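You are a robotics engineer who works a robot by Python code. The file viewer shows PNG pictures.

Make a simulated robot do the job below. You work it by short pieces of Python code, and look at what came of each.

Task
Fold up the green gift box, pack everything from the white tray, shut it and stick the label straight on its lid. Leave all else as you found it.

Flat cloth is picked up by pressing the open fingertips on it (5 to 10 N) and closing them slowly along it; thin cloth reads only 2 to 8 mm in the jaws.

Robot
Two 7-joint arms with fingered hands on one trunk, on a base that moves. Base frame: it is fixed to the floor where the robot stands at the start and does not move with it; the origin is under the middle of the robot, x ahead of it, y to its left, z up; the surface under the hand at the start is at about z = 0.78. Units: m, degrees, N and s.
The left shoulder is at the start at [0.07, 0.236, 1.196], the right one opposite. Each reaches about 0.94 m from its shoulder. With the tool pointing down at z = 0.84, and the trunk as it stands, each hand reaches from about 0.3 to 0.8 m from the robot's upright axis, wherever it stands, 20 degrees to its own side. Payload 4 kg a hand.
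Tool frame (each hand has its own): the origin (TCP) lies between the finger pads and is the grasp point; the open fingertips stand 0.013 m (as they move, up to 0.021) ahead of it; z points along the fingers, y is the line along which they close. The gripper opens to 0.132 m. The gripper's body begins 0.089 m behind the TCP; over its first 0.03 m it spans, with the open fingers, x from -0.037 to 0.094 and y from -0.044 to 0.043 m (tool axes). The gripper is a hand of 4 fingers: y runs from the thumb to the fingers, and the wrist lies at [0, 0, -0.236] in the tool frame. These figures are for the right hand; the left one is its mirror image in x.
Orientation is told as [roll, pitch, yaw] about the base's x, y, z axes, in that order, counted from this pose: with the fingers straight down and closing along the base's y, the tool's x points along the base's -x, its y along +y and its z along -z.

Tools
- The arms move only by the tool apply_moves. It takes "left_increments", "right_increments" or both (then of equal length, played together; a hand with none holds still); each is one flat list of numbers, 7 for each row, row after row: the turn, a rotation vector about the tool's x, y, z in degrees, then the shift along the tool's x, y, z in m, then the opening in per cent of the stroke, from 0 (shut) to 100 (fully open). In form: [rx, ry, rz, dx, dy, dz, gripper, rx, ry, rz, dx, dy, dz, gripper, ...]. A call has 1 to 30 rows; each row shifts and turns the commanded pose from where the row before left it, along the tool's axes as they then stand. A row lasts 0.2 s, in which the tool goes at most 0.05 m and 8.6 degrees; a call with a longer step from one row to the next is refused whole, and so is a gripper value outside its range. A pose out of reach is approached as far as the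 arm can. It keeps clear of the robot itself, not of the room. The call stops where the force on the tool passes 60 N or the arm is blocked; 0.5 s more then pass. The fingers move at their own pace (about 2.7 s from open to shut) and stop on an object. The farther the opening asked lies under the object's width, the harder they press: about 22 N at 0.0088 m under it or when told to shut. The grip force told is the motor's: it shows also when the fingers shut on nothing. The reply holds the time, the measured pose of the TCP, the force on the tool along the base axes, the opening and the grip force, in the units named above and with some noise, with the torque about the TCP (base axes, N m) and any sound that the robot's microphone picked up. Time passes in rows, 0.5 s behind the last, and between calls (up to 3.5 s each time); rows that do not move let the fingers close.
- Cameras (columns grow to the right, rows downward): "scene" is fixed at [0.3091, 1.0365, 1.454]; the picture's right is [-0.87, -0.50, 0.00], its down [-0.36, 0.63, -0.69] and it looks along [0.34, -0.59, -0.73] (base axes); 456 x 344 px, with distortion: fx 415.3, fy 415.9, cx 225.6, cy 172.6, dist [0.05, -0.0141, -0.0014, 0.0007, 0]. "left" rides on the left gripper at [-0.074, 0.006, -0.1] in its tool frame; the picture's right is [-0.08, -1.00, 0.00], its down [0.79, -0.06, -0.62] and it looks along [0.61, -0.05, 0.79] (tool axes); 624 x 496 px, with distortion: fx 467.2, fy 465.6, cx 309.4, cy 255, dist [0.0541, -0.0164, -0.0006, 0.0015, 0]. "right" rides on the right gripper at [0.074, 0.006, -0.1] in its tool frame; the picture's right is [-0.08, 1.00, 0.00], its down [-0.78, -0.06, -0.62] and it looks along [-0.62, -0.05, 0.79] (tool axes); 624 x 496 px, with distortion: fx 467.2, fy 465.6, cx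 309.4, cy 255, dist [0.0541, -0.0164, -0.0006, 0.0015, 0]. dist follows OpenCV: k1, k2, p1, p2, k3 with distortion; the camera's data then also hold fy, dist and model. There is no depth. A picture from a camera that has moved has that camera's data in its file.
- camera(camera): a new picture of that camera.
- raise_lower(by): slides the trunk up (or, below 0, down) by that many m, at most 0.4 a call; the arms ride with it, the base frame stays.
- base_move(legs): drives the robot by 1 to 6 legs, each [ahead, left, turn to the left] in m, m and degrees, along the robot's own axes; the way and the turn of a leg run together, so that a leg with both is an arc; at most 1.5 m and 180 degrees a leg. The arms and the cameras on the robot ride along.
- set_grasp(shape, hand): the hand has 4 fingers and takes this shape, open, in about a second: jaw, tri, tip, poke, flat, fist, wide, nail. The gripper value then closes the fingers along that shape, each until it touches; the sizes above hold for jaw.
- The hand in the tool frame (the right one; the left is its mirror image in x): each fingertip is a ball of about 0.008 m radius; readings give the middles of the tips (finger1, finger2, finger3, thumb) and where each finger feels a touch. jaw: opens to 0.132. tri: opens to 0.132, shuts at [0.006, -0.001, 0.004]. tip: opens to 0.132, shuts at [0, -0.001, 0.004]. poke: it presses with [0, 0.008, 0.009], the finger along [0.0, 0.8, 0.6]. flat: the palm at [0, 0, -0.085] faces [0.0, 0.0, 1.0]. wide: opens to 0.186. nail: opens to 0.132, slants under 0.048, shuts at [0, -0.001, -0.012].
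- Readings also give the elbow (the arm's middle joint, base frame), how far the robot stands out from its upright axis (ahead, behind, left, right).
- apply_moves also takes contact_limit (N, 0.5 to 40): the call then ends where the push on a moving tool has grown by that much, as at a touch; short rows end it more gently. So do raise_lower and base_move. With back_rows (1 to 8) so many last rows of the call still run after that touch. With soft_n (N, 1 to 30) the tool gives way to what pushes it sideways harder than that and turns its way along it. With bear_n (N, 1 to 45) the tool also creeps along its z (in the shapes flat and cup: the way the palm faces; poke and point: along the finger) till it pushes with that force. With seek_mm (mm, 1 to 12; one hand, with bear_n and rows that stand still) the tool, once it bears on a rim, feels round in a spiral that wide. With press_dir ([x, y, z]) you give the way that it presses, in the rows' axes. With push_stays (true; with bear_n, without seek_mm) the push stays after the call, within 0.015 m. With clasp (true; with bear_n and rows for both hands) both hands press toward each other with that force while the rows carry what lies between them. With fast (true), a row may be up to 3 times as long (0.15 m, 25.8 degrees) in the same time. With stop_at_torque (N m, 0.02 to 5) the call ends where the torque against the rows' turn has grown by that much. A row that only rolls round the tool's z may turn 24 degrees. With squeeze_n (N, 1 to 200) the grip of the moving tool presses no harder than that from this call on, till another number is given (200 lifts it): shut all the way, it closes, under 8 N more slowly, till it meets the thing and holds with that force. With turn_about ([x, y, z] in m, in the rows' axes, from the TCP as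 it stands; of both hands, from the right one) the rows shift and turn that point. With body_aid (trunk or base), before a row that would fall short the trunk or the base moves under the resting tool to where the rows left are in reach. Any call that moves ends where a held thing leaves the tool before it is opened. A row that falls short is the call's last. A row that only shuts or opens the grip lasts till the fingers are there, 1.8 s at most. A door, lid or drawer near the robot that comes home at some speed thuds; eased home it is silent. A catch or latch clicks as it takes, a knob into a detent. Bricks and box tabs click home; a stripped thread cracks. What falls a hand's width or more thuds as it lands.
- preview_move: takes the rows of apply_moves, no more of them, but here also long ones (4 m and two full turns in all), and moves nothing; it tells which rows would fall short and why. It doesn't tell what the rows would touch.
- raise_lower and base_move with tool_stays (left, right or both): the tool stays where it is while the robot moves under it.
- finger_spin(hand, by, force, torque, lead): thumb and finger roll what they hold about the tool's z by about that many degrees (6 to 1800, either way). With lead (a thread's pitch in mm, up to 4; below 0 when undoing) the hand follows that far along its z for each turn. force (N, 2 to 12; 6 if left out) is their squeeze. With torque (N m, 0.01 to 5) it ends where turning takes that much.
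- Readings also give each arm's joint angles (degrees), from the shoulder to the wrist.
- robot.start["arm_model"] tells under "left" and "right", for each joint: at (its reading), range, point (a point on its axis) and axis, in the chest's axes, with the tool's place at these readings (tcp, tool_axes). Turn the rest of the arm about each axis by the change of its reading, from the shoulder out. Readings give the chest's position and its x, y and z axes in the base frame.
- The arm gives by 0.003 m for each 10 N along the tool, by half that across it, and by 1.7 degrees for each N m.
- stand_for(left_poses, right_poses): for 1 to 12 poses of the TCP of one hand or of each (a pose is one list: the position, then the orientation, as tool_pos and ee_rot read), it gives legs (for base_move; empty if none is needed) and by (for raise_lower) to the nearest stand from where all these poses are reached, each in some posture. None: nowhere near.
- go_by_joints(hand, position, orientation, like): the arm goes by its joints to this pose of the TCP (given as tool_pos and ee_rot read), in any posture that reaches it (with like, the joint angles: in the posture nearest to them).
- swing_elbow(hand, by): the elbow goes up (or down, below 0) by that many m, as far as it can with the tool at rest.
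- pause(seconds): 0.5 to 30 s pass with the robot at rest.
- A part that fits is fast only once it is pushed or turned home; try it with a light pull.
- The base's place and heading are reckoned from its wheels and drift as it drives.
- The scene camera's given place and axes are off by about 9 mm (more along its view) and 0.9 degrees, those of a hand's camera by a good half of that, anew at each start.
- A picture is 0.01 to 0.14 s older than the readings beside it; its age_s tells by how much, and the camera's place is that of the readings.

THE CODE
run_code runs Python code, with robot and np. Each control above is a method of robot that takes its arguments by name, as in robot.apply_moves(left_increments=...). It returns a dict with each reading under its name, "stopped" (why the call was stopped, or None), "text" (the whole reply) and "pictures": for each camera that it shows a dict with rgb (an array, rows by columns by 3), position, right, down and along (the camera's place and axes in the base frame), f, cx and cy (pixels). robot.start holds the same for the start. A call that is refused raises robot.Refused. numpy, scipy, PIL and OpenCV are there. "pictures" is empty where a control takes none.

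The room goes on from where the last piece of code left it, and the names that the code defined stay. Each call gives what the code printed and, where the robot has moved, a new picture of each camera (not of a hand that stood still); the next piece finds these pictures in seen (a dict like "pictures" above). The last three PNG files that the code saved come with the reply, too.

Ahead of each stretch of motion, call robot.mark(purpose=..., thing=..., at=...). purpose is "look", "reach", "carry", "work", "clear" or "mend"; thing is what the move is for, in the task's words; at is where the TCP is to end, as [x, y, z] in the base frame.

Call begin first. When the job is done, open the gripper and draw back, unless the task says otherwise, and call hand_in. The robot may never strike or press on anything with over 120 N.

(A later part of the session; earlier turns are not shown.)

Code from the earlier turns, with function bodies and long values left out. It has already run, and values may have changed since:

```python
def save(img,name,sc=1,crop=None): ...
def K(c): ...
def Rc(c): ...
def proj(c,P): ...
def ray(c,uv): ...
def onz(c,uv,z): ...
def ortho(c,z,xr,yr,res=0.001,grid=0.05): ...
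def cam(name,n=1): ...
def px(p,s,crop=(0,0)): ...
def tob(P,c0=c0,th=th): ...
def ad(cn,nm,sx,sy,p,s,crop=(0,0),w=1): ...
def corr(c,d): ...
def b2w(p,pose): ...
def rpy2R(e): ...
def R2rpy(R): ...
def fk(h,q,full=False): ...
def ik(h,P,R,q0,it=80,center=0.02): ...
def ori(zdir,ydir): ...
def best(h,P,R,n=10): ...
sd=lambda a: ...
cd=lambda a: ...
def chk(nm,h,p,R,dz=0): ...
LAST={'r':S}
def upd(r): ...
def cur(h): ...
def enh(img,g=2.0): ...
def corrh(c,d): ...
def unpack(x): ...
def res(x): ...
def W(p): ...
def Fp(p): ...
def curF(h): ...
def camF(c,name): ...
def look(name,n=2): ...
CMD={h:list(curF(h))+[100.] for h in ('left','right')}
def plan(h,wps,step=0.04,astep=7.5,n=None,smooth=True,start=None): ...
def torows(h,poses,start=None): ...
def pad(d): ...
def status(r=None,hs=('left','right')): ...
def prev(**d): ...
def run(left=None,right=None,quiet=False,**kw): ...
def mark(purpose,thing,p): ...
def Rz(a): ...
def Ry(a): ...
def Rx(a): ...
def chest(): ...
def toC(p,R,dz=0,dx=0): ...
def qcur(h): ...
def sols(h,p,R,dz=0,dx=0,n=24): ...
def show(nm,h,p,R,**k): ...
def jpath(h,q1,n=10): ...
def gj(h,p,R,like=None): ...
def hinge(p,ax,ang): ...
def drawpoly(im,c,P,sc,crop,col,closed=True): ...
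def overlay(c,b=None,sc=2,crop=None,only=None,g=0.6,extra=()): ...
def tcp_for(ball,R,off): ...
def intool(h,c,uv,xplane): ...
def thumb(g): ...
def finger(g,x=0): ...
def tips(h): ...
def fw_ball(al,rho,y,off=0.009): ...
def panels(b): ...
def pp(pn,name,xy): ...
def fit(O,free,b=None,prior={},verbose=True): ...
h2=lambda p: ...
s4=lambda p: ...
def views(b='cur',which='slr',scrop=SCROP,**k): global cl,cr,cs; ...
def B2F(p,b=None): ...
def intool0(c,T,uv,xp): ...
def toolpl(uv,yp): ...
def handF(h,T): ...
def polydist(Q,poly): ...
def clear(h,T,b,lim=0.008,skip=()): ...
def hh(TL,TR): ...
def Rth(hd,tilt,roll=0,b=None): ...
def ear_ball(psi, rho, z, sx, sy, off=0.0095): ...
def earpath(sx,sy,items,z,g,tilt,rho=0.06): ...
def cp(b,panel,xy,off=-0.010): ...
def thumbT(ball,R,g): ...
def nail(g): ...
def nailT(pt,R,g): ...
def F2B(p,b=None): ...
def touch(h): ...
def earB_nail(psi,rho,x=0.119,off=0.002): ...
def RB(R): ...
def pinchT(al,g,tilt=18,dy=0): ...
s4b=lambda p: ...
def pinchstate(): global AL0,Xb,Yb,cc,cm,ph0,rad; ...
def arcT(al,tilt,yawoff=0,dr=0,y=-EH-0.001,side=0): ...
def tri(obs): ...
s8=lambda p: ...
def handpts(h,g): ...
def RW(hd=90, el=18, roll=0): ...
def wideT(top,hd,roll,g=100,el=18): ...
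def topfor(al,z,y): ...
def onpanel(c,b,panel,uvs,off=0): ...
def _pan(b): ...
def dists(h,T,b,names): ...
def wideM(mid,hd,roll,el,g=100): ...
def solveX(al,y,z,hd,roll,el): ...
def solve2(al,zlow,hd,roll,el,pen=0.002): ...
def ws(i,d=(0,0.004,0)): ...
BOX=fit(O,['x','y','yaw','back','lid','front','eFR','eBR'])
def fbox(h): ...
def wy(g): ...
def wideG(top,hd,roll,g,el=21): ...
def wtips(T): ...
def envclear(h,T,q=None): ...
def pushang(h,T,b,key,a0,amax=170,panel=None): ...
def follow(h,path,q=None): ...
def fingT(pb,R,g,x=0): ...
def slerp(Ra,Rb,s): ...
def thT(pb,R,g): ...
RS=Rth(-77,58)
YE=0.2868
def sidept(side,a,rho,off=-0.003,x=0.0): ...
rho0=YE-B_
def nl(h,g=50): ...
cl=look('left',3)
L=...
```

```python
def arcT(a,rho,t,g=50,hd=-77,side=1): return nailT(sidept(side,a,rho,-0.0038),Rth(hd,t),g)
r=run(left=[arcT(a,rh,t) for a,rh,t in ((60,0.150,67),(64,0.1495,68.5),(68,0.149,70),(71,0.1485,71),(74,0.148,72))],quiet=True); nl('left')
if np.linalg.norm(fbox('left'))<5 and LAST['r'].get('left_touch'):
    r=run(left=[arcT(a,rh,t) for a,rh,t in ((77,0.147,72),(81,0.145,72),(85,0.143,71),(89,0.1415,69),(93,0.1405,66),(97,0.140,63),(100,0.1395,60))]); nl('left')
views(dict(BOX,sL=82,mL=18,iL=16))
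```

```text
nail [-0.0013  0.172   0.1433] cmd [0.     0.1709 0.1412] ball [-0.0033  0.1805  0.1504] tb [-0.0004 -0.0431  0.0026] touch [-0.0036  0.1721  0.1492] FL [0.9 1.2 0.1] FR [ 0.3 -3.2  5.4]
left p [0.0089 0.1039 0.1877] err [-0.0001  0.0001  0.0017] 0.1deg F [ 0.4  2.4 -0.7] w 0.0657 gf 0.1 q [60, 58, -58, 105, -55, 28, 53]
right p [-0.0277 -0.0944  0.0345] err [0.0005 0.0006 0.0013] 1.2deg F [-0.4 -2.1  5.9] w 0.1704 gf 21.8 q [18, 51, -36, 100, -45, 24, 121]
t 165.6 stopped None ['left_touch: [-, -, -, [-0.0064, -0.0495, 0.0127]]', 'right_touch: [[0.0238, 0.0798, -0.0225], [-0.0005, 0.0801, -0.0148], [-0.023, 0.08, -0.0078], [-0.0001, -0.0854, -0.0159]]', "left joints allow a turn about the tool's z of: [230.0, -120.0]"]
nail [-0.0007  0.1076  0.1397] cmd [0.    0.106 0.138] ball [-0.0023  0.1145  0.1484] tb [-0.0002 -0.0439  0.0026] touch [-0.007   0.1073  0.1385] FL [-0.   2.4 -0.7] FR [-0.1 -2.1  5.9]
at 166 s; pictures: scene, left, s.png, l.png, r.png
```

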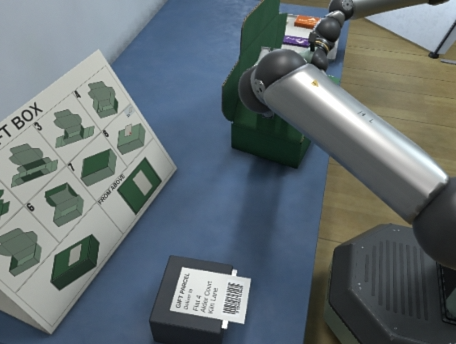

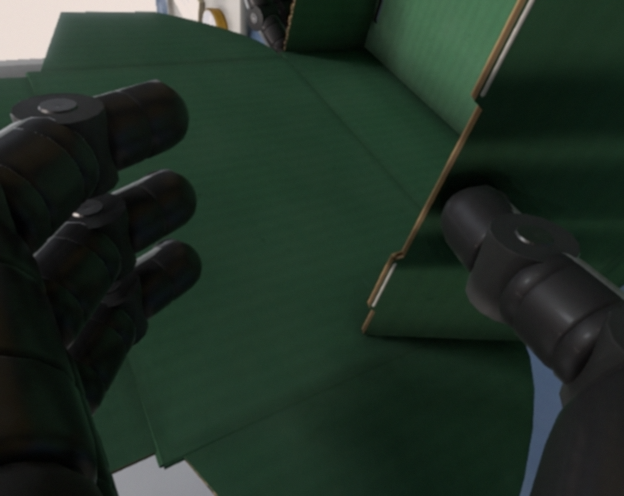

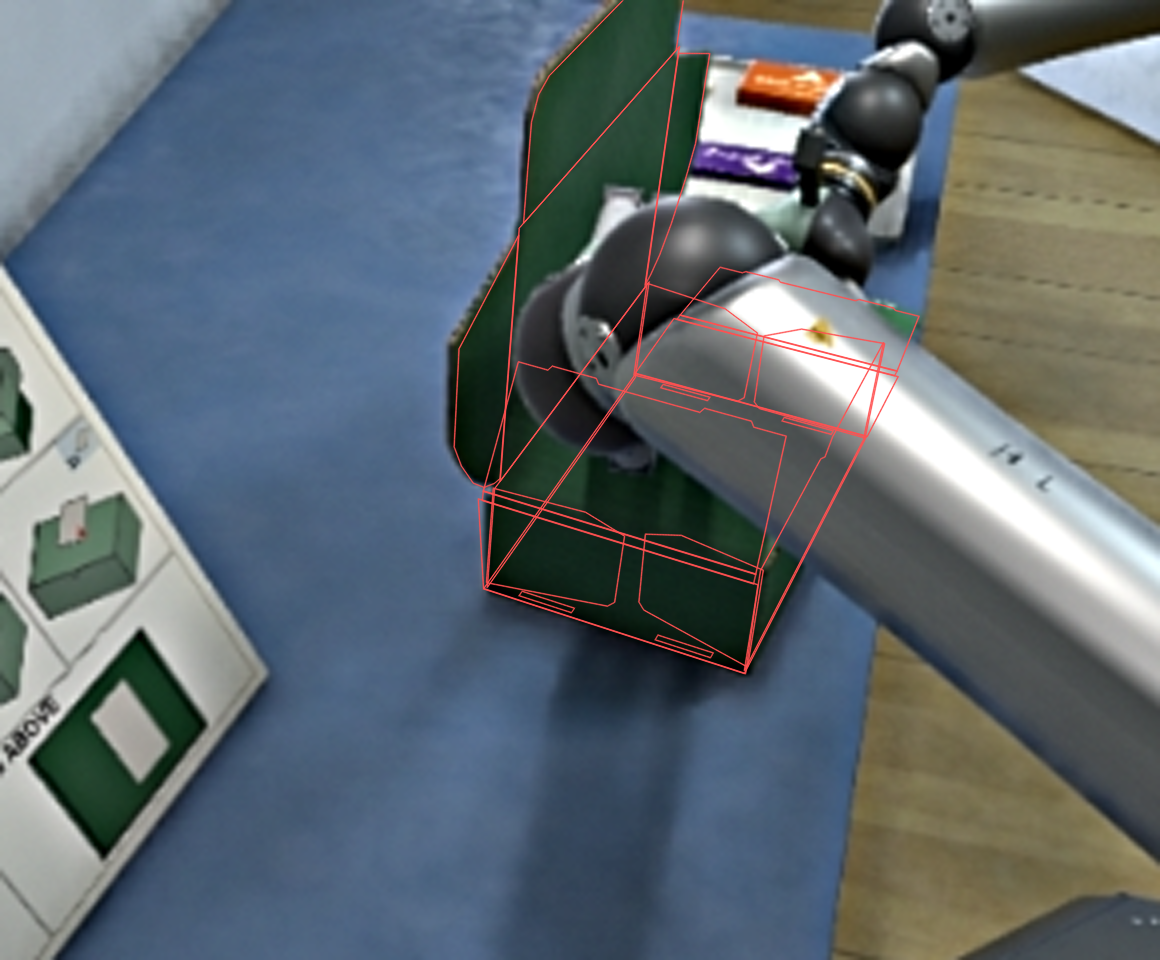

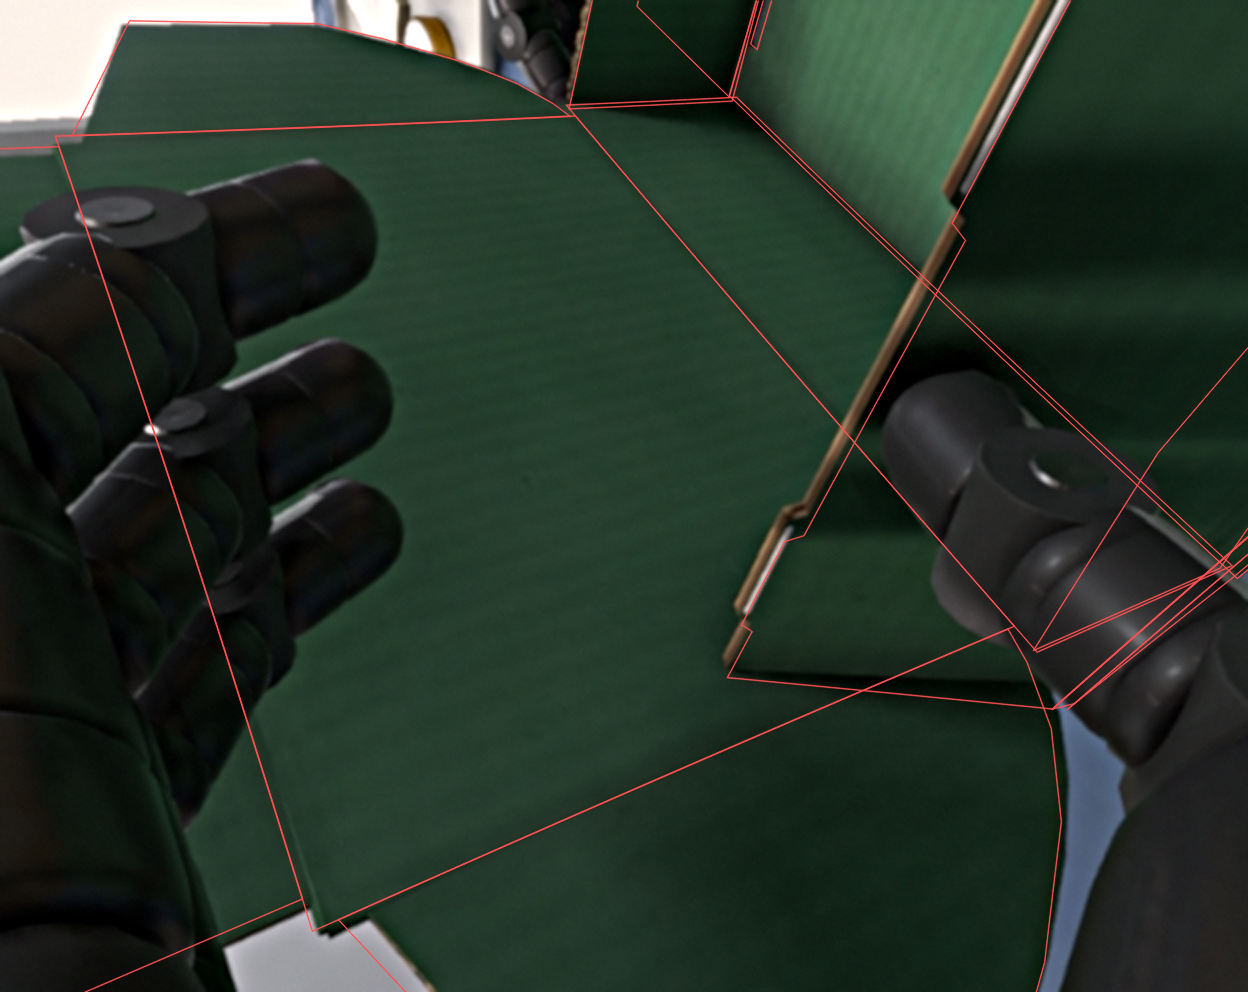

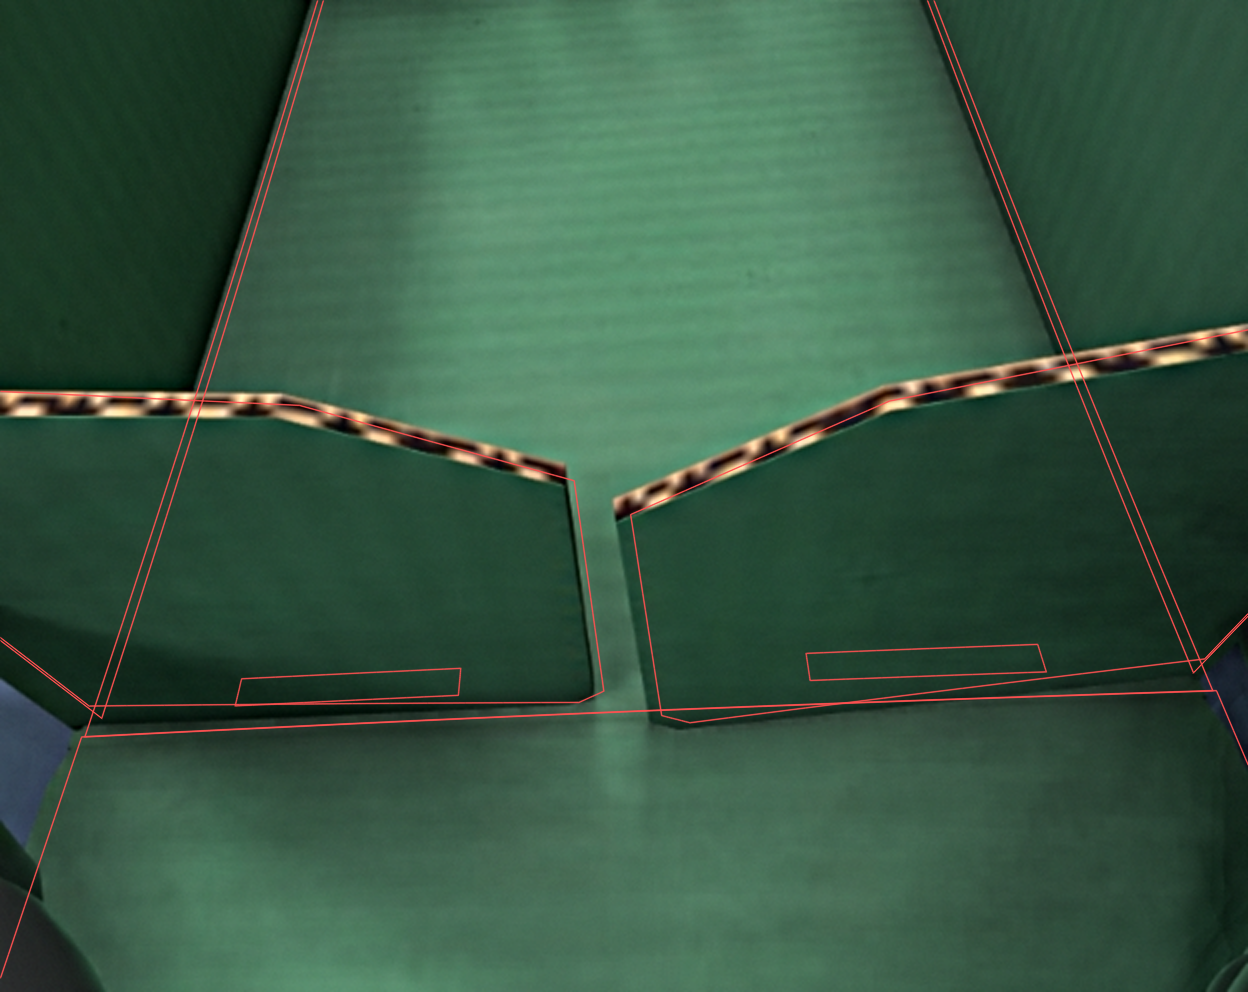

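```python
HD=-79
def bT(y,z,t,g=50,off=None,hd=None,x=-0.001): 
    R=Rth(hd or HD,t); return (tcp_for(B2F((x,y,z)),R,thumb(50) if off is None else off),R,g)
L=[bT(0.1135,0.141,62),bT(0.1135,0.134,64),bT(0.114,0.127,66),bT(0.1155,0.121,68,12),bT(0.117,0.116,70,12)]+[bT(0.117,0.116,70,12)]*2
for T in L[-1:]: print(clear('left',T,dict(BOX,sL=90,mL=19,iL=19),0.02))
mark('work','left inner wall of the gift box',bT(0.138,0.04,0)[0])
r=run(left=L,squeeze_n=200); nl('left'); print(r['left_fingertips'])
views(dict(BOX,sL=90,mL=19,iL=19),'sl')
```

```text
['iL:thtip 14o']
left p [0.0082 0.1142 0.1609] err [-0.0013 -0.0006  0.0031] 0.5deg F [-1.   0.6  1.4] w 0.0158 gf 0.1 q [52, 59, -58, 99, -47, 38, 44]
right p [-0.028  -0.0952  0.0352] err [ 0.0002 -0.0001  0.002 ] 1.2deg F [-1.6 -2.1  5. ] w 0.1701 gf 22.1 q [18, 51, -36, 100, -45, 24, 121]
t 167.6 stopped None ['left_mean force: [-0.32, 1.92, 0.46]', 'right_mean force: [-0.3, -2.4, 5.54]', 'right_touch: [[0.0238, 0.0807, -0.0229], [-0.0005, 0.0796, -0.015], [-0.0231, 0.0805, -0.0082], [0.0, -0.0845, -0.016]]', "left joints allow a turn about the tool's z of: [230.0, -140.0]"]
nail [0.0006 0.1019 0.1517] cmd [0.0006 0.1087 0.1087] ball [-0.001   0.1103  0.159 ] tb [ 0.     -0.0034 -0.004 ] touch None FL [-0.2  1.9  0.5] FR [-0.5 -2.4  5.5]
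[[-0.0229, 0.0088, 0.0017], [0.0, 0.011, 0.0013], [0.023, 0.0094, 0.0019], [0.0, -0.0034, -0.004]]
at 168 s; pictures: scene, left, s.png, l.png
```

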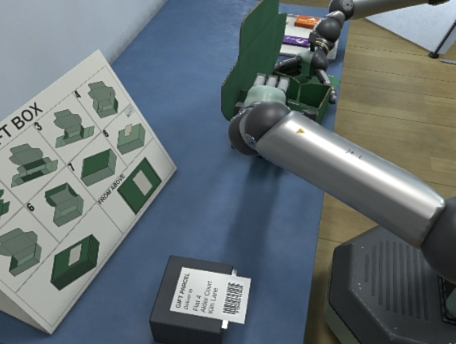

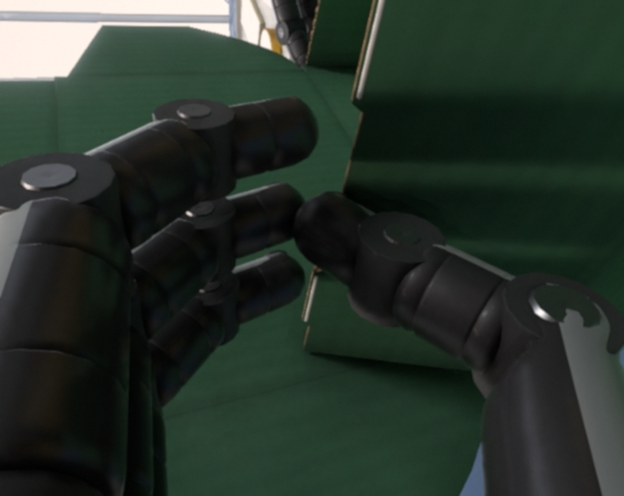

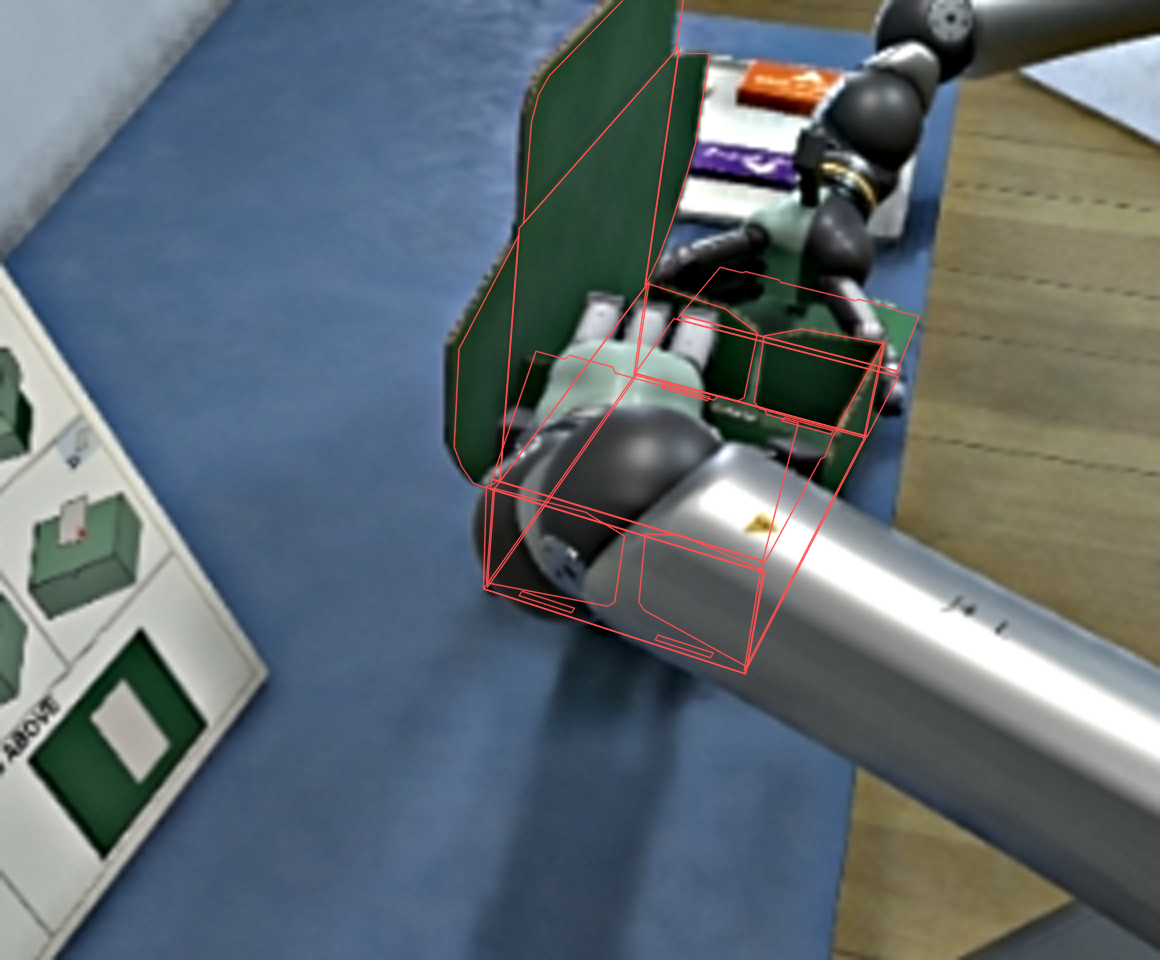

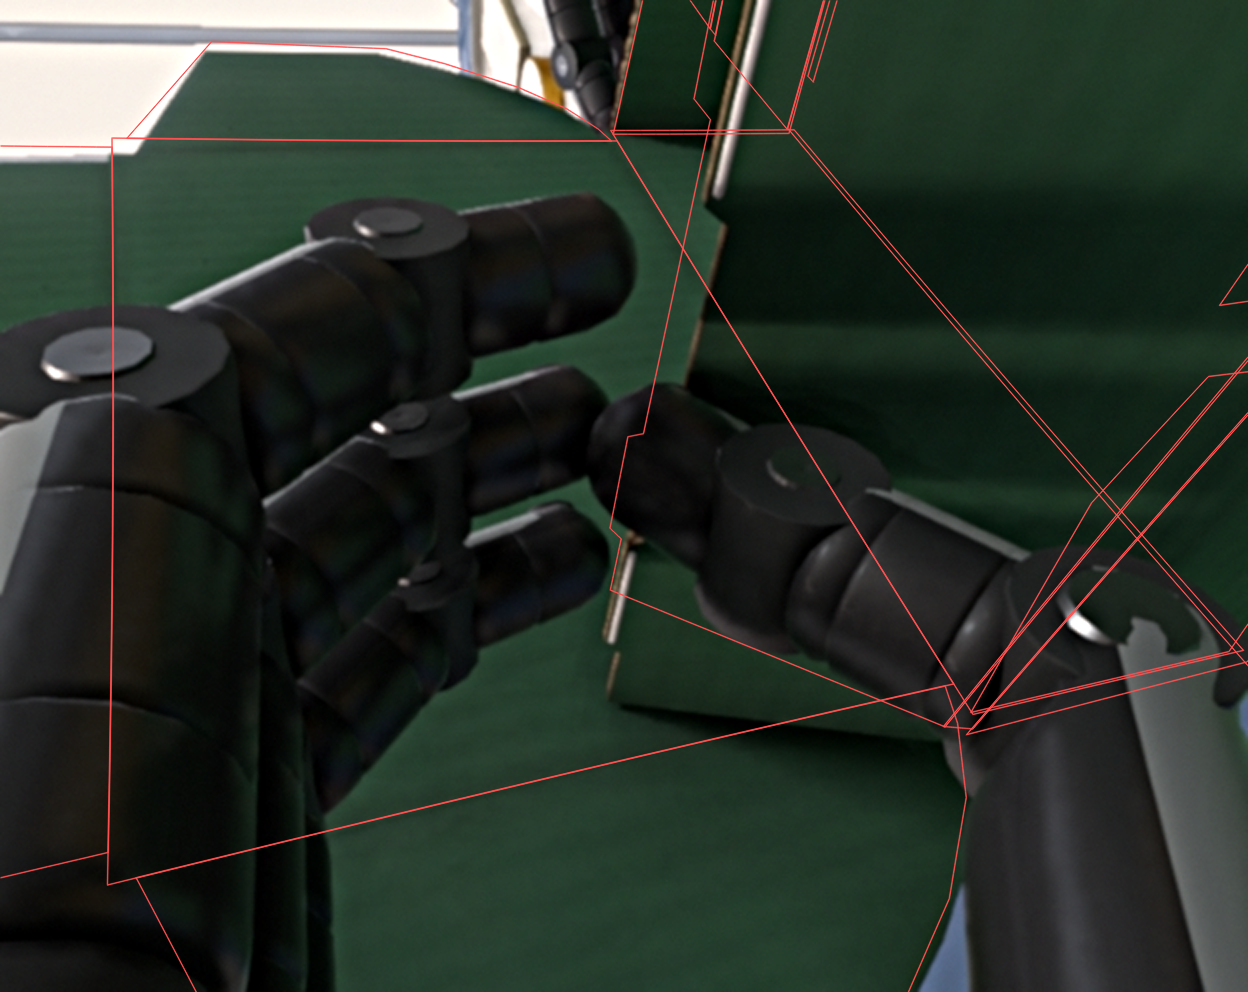

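```python
r2=robot.camera(camera='left'); print(r2['text'][:1200])
O=[(cl,'iL',(0.0767,0.2858),h2((611,697))),(cl,'iL',((0.081,0.2103),(0.0767,0.2858)),h2((930,740))),(cl,'iL',(-0.031,0.2885),h2((706,205))),(cl,'iL',(0.057,0.2885),h2((606,640))),(cl,'iL',((-0.02,0.2858),(0.02,0.2858)),h2((695,340)))]
b=fit(O,['sL','mL','x'],dict(BOX,sL=88,mL=10,iL=10))
print(F2B(cp(b,'iL',(0,0.2858),0)).round(4),F2B(cp(b,'iL',(0,0.2103),0)).round(4),F2B(tips('left')).round(4))
```

```text
taken
{'sL': 82.4, 'mL': 21.6, 'x': -0.0122} res [1.6 8.2 1.4 0.4 0.3]
[-0.0017  0.1033  0.1505] [-0.0017  0.134   0.0815] [[-0.0217  0.0967  0.1686]
 [ 0.0008  0.1006  0.1708]
 [ 0.0234  0.1049  0.1691]
 [-0.001   0.1103  0.159 ]]
at 168 s; pictures: none, as the robot has not moved
```

```python
tb=np.array([0,-0.0034,-0.004])
pc=F2B(CMD['left'][0]+CMD['left'][1]@tb); print(pc)
L=[bT(y,z,t,12,tb,hd) for y,z,t,hd in ((0.1105,0.156,76,-80),(0.110,0.1555,82,-81),(0.1095,0.155,88,-82),(0.109,0.153,93,-83),(0.109,0.148,95,-84),(0.110,0.141,95,-85),(0.112,0.133,93,-85),(0.115,0.124,88,-85),(0.118,0.115,82,-85))]
for T,(q,e,a) in zip(L,follow('left',L)): print(clear('left',T,dict(BOX,sL=90,mL=14,iL=14),0.015,skip=('iL',)),envclear('left',T,q),q.round().astype(int).tolist())
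prev(left=L)
```

```text
[1.49902150e-04 1.11084266e-01 1.55947989e-01]
[] card palm 206 disp arm 130 [50, 58, -58, 95, -44, 44, 42]
[] card palm 199 disp arm 111 [47, 56, -57, 92, -41, 50, 41]
[] card palm 192 disp arm 93 [45, 54, -57, 89, -39, 56, 40]
[] card palm 185 disp arm 78 [43, 52, -57, 85, -38, 61, 38]
['mL:thprox 14o'] card sidebox 179 disp arm 71 [44, 51, -59, 83, -38, 64, 37]
['sL:thprox 13o', 'mL:thmid 10o'] card sidebox 174 disp arm 68 [46, 50, -61, 80, -38, 66, 35]
['sL:thmid 10o', 'mL:thmid 7o'] card sidebox 172 disp arm 68 [47, 51, -63, 80, -39, 65, 34]
['sL:thmid 9o', 'mL:thmid 5o'] card palm 172 disp arm 74 [50, 52, -66, 81, -41, 62, 33]
['sL:thmid 7o', 'mL:thdist 2o'] card palm 172 disp arm 85 [53, 53, -69, 83, -43, 57, 33]
9 rows: every row is in reach
left fingertips at the last pose, as now bent (base frame): [[0.566, 0.351, 0.911], [0.589, 0.354, 0.913], [0.611, 0.358, 0.911], [0.587, 0.362, 0.9]]
at 168 s; pictures: scene
```

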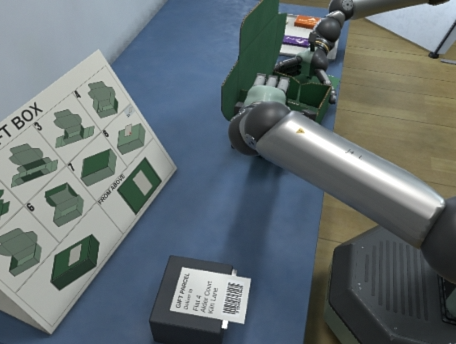

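```python
r=run(left=L[:8]); print(F2B(tips('left')).round(4),fbox('left'),r['left_fingertips'])
views(dict(BOX,sL=88,mL=17,iL=17),'sl')
```

```text
left p [0.007  0.1186 0.1303] err [-0.0017 -0.0011  0.003 ] 0.5deg F [0.7 2.5 4. ] w 0.0148 gf 0.1 q [48, 52, -64, 82, -42, 61, 33]
right p [-0.0278 -0.0954  0.0352] err [ 0.0004 -0.0003  0.002 ] 1.2deg F [-0.8 -2.7  6.7] w 0.1685 gf 21.8 q [18, 51, -36, 100, -44, 23, 121]
t 169.6 stopped None ['left_touch: [-, -, -, [-0.0041, -0.0194, 0.0131]]', 'right_touch: [[0.0252, 0.0797, -0.0216], [-0.0003, 0.0799, -0.0149], [-0.0229, 0.0794, -0.0069], [0.0003, -0.0858, -0.0164]]', "left joints allow a turn about the tool's z of: [270.0, -160.0]"]
[[-0.0244  0.1026  0.1458]
 [-0.0016  0.1038  0.146 ]
 [ 0.0211  0.1051  0.1459]
 [-0.0017  0.1074  0.1142]] [0.2 2.6 4. ] [[-0.0229, 0.0156, 0.0046], [0.0, 0.0159, 0.0053], [0.0226, 0.0159, 0.006], [0.0002, -0.016, 0.0025]]
at 170 s; pictures: scene, left, s.png, l.png
```

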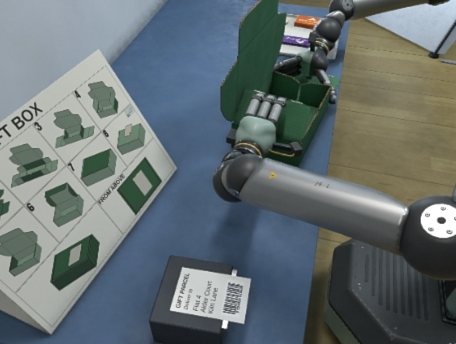

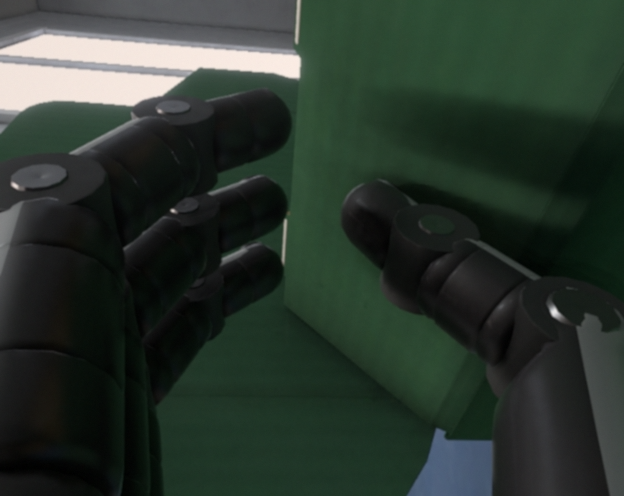

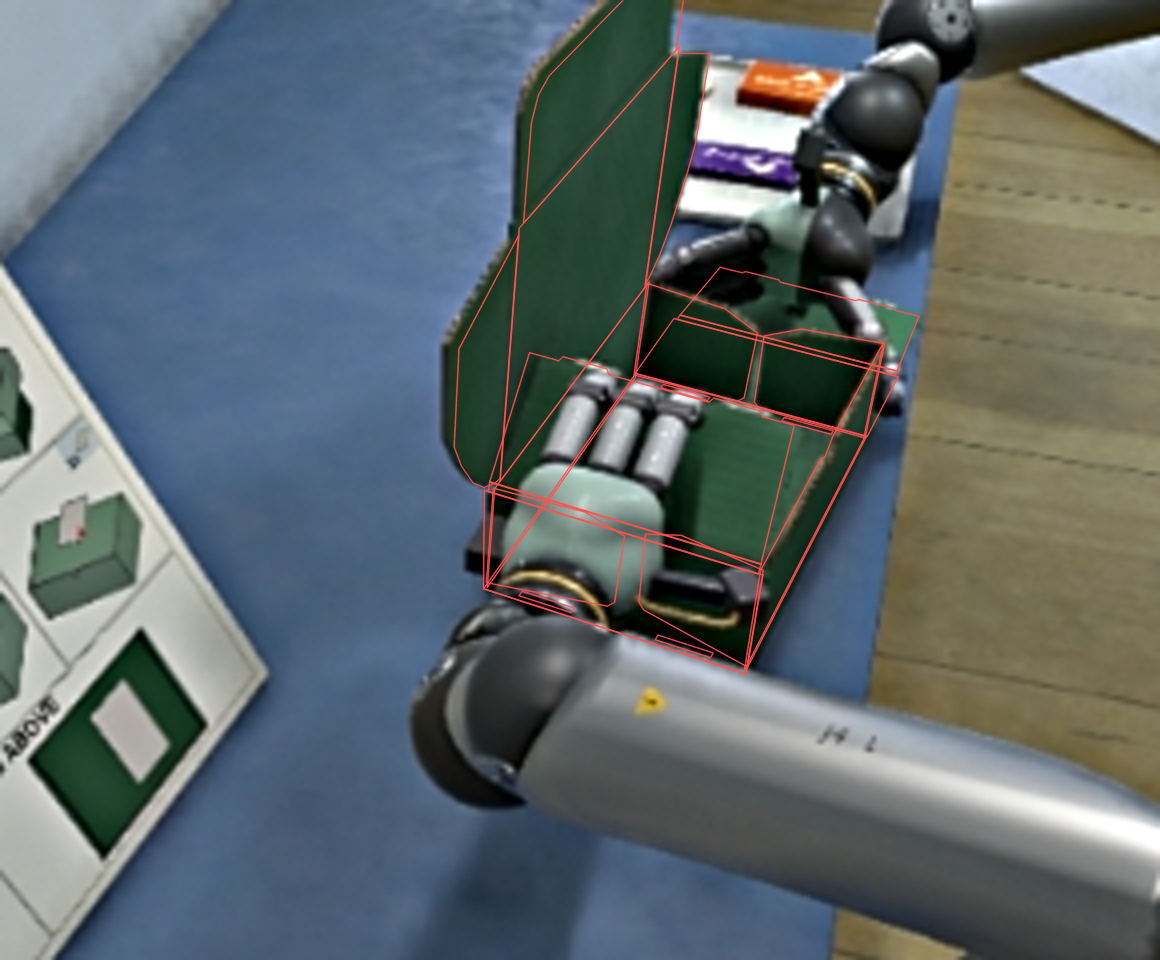

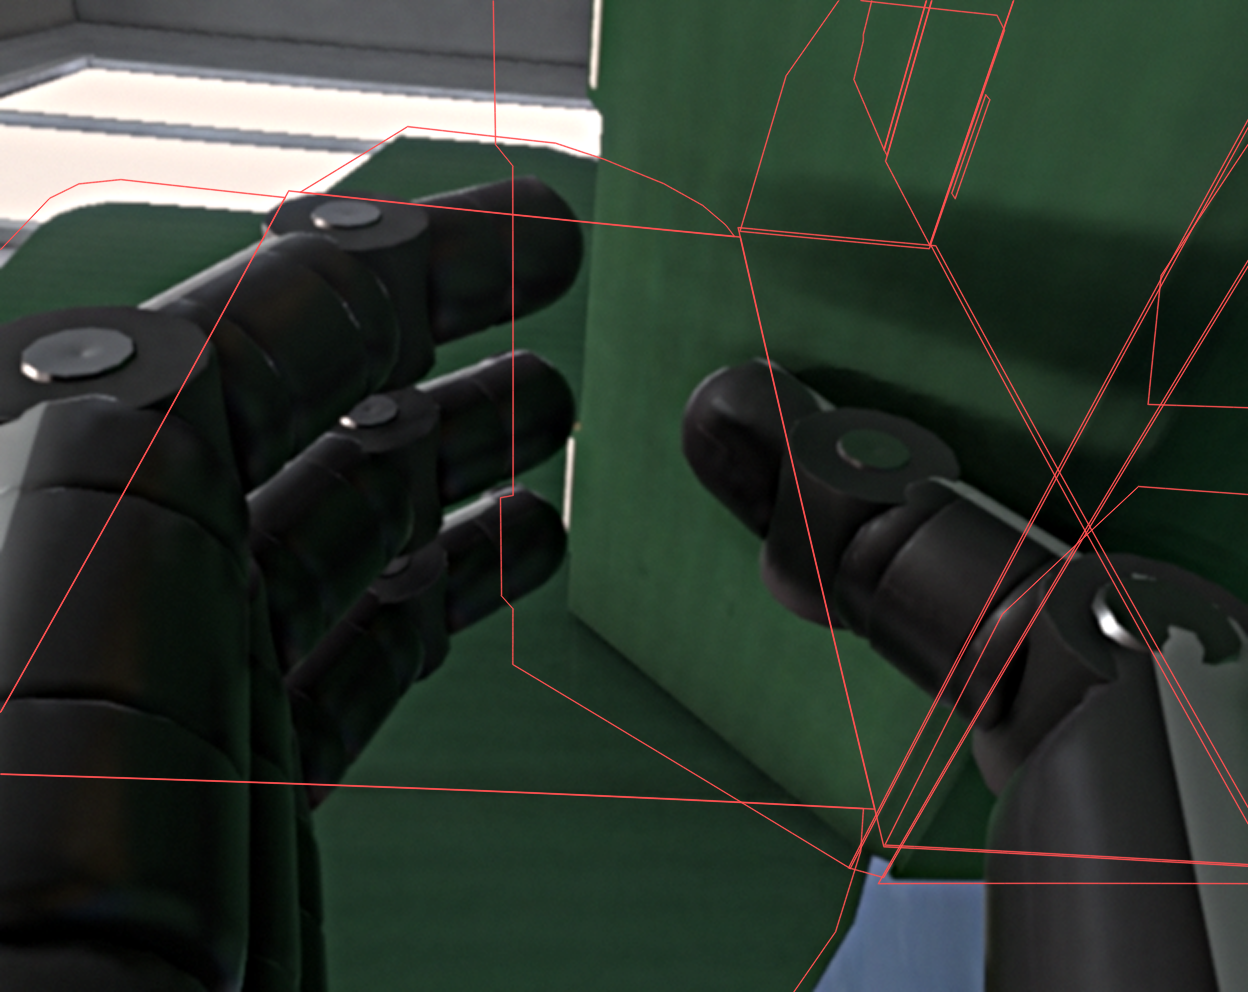

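```python
O=[(cl,'iL',(0.0767,0.2858),h2((570,607))),(cl,'iL',(0.081,0.2103),h2((872,857))),(cl,'sL',(0.0835,0.204),h2((890,879))),(cl,'iL',(-0.031,0.2885),h2((592,90)))]
b=fit(O,['sL','mL','iL','x'],dict(BOX,sL=88,mL=25,iL=25))
def gT_(y,z,t,g,hd): return bT(y,z,t,g,thumb(g),hd)
print(F2B(CMD['left'][0]+CMD['left'][1]@thumb(12)))
L=[gT_(*a) for a in ((0.113,0.108,80,12,-85),(0.118,0.102,72,12,-86),(0.124,0.096,64,13,-86),(0.131,0.091,56,18,-87),(0.139,0.085,48,24,-87),(0.142,0.079,40,29,-88),(0.142,0.074,32,33,-88),(0.1415,0.069,24,35,-89),(0.141,0.064,16,35,-89))]
for T,(q,e,a) in zip(L,follow('left',L)): print(clear('left',T,dict(BOX,sL=90,mL=20,iL=20),0.015,skip=('iL',)),F2B(T[0]+T[1]@finger(T[2])).round(3),q.round().astype(int).tolist())
r=run(left=L); print(F2B(tips('left')).round(4),fbox('left'),r['left_fingertips'])
views(dict(BOX,sL=90,mL=50,iL=50),'sl')
```

```text
{'sL': 85.8, 'mL': 62.7, 'iL': -15.5, 'x': -0.0138} res [1.4 2.2 4.8 1.2]
[-0.00034734  0.10754011  0.10920965]
['mL:thdist 11o'] [-0.     0.106  0.141] [54, 54, -67, 84, -45, 55, 33]
['sL:thdist 14o', 'mL:thdist 9o'] [-0.     0.107  0.134] [59, 54, -71, 86, -50, 49, 33]
['sL:thtip 10o', 'mL:thtip 5o'] [0.    0.108 0.127] [64, 55, -73, 89, -53, 43, 34]
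['sL:thtip 6o', 'mL:thtip 2o'] [0.    0.107 0.125] [69, 54, -76, 90, -58, 37, 35]
['sL:thtip 6o', 'mL:thtip 6o'] [0.001 0.105 0.121] [74, 53, -79, 93, -61, 31, 37]
['sL:thtip 7o', 'mL:thtip 7o'] [0.001 0.098 0.114] [78, 50, -82, 94, -65, 25, 39]
['sL:thtip 6o', 'mL:thtip 6o'] [0.001 0.089 0.106] [82, 47, -86, 96, -68, 19, 43]
['sL:thtip 6o', 'mL:thtip 7o'] [0.    0.082 0.094] [86, 43, -90, 97, -70, 14, 47]
['sL:thtip 5o', 'mL:thtip 9o'] [0.    0.079 0.081] [90, 38, -95, 97, -73, 10, 51]
left p [0.0082 0.1176 0.08  ] err [-0.0006 -0.0015  0.003 ] 0.3deg F [ 0.4 -0.8  3.4] w 0.0479 gf 0.1 q [89, 39, -93, 99, -74, 9, 52]
right p [-0.0277 -0.0954  0.0352] err [ 0.0005 -0.0003  0.002 ] 1.3deg F [-0.5 -2.7  5.9] w 0.1685 gf 22.4 q [18, 51, -36, 100, -44, 23, 121]
t 171.9 stopped None ['left_touch: [[-0.0233, 0.0316, 0.0141], -, -, -]', 'right_touch: [[0.0241, 0.0798, -0.0215], [0.0, 0.0796, -0.0143], [-0.0222, 0.0801, -0.0074], [0.0, -0.0863, -0.0157]]', "left joints allow a turn about the tool's z of: [240.0, -120.0]"]
[[-0.0226  0.0758  0.0843]
 [-0.0002  0.0756  0.0844]
 [ 0.023   0.0738  0.0859]
 [-0.0017  0.138   0.067 ]] [ 0.5 -0.7  3.4] [[-0.0225, 0.0324, 0.0048], [-0.0001, 0.033, 0.005], [0.0231, 0.0356, 0.0043], [-0.0004, -0.0318, 0.0043]]
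at 172 s; pictures: scene, left, s.png, l.png
```

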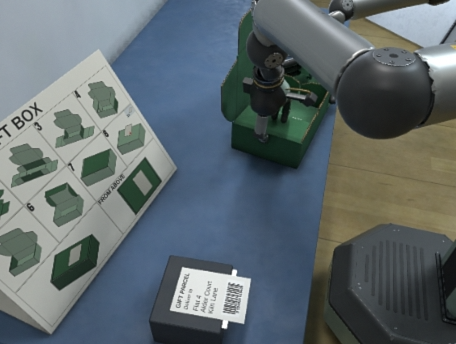

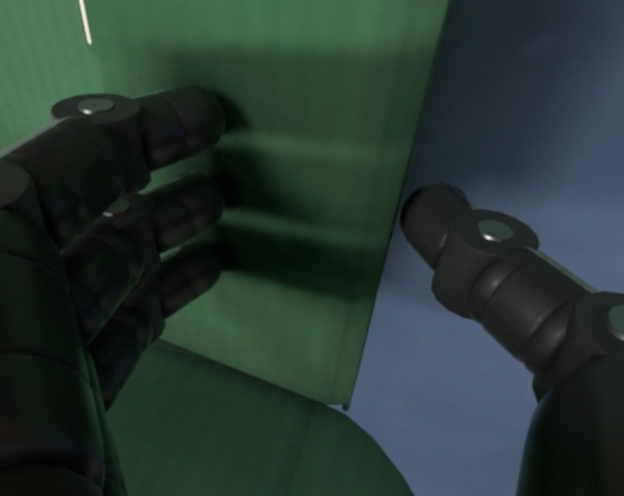

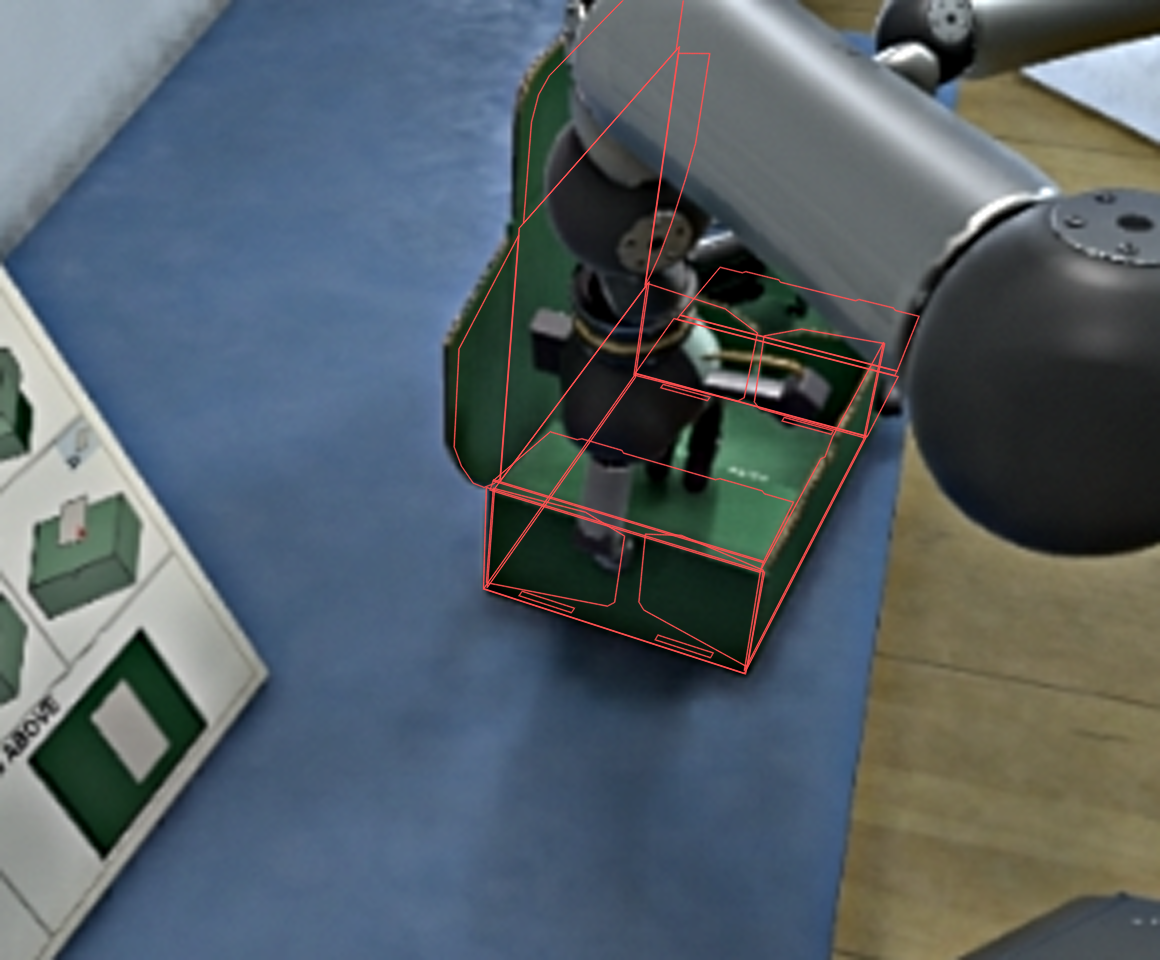

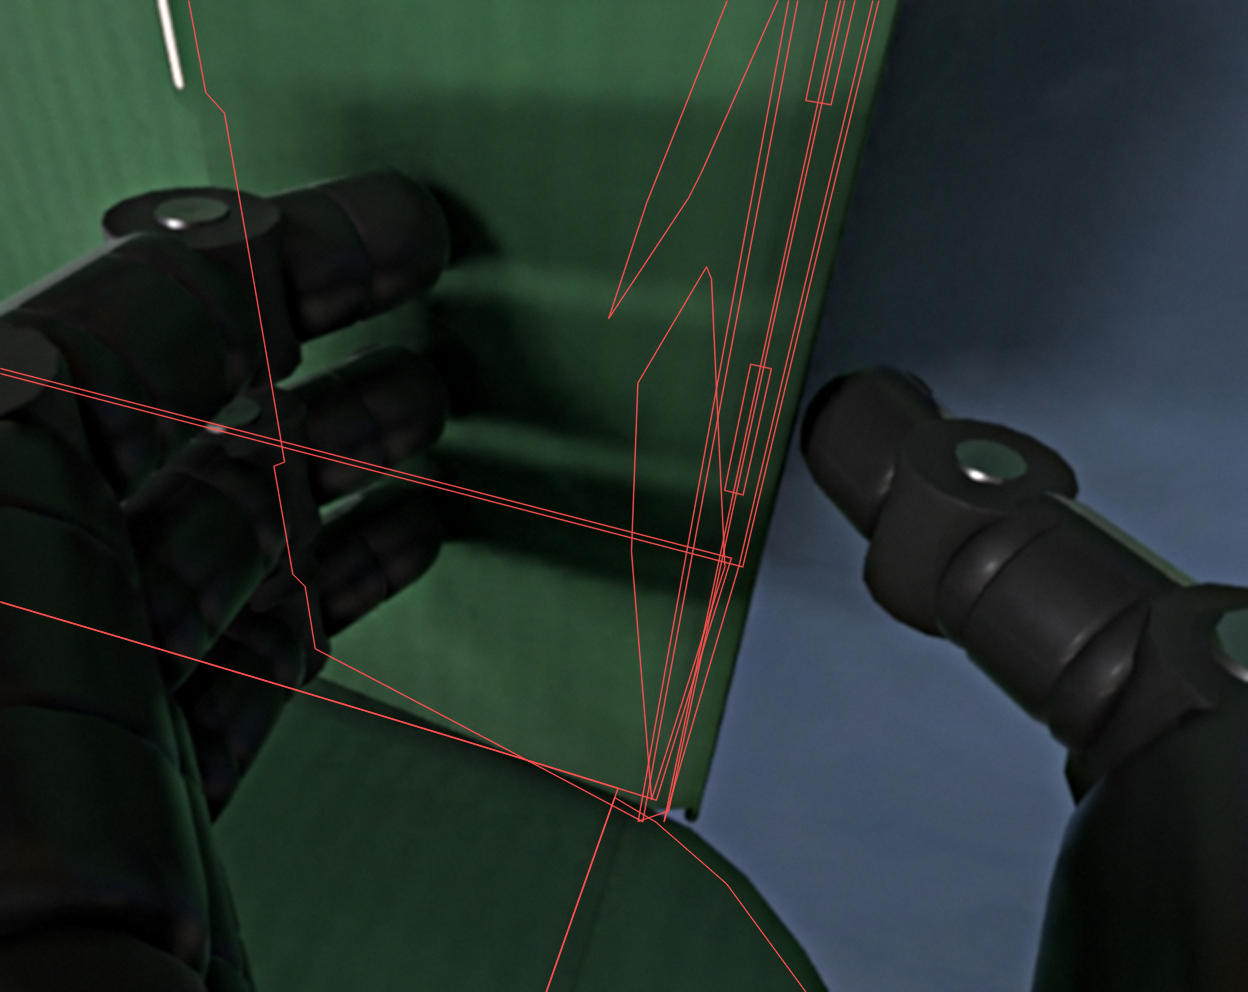

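```python
L=[gT_(*a) for a in ((0.1395,0.0615,12,35,-89),(0.139,0.059,8,35,-90),(0.139,0.056,5,35,-90))]
r=run(left=L,quiet=True); print(F2B(tips('left')).round(4),fbox('left'),r['left_touch'])
if np.linalg.norm(fbox('left'))<7:
    L=[gT_(*a) for a in ((0.139,0.052,3,35,-90),(0.139,0.047,1.5,35,-90),(0.139,0.042,0,35,-90))]
    r=run(left=L); print(F2B(tips('left')).round(4),fbox('left'),r['left_fingertips'])
views(dict(BOX,sL=90,mL=80,iL=55,eFL=92,eBL=92),'sl')
```

```text
[[-0.0248  0.0736  0.0635]
 [-0.0022  0.0736  0.0643]
 [ 0.022   0.0728  0.0643]
 [-0.0015  0.1374  0.0602]] [ 0.2 -0.3  4.2] [[-0.0223, 0.0298, 0.0143], None, None, None]
left p [0.0057 0.113  0.0495] err [-0.0017 -0.0019  0.0035] 0.1deg F [-0.2 -1.3  2.9] w 0.0462 gf 0.1 q [100, 25, -112, 98, -71, 6, 62]
right p [-0.0278 -0.0954  0.0351] err [ 0.0004 -0.0003  0.0019] 1.2deg F [-0.3 -2.2  5.4] w 0.1691 gf 21.7 q [18, 51, -36, 100, -44, 23, 121]
t 174.1 stopped None ['left_touch: [[-0.0228, 0.0264, 0.0101], [-0.0004, 0.0265, 0.0101], [0.0232, 0.0257, 0.0103], [-0.0001, -0.0244, 0.0044]]', 'right_touch: [[0.0238, 0.0797, -0.022], [-0.0003, 0.08, -0.0131], [-0.023, 0.0804, -0.0061], [0.0001, -0.0859, -0.0163]]', "left joints allow a turn about the tool's z of: [250.0, -110.0]"]
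[[-0.0254  0.0728  0.0439]
 [-0.0027  0.0732  0.0447]
 [ 0.0215  0.0724  0.0447]
 [-0.0021  0.1372  0.0462]] [-0.  -1.3  2.9] [[-0.0231, 0.0309, 0.0055], [-0.0004, 0.0305, 0.0048], [0.0238, 0.0313, 0.0048], [0.0003, -0.0335, 0.0033]]
at 174 s; pictures: scene, left, s.png, l.png
```

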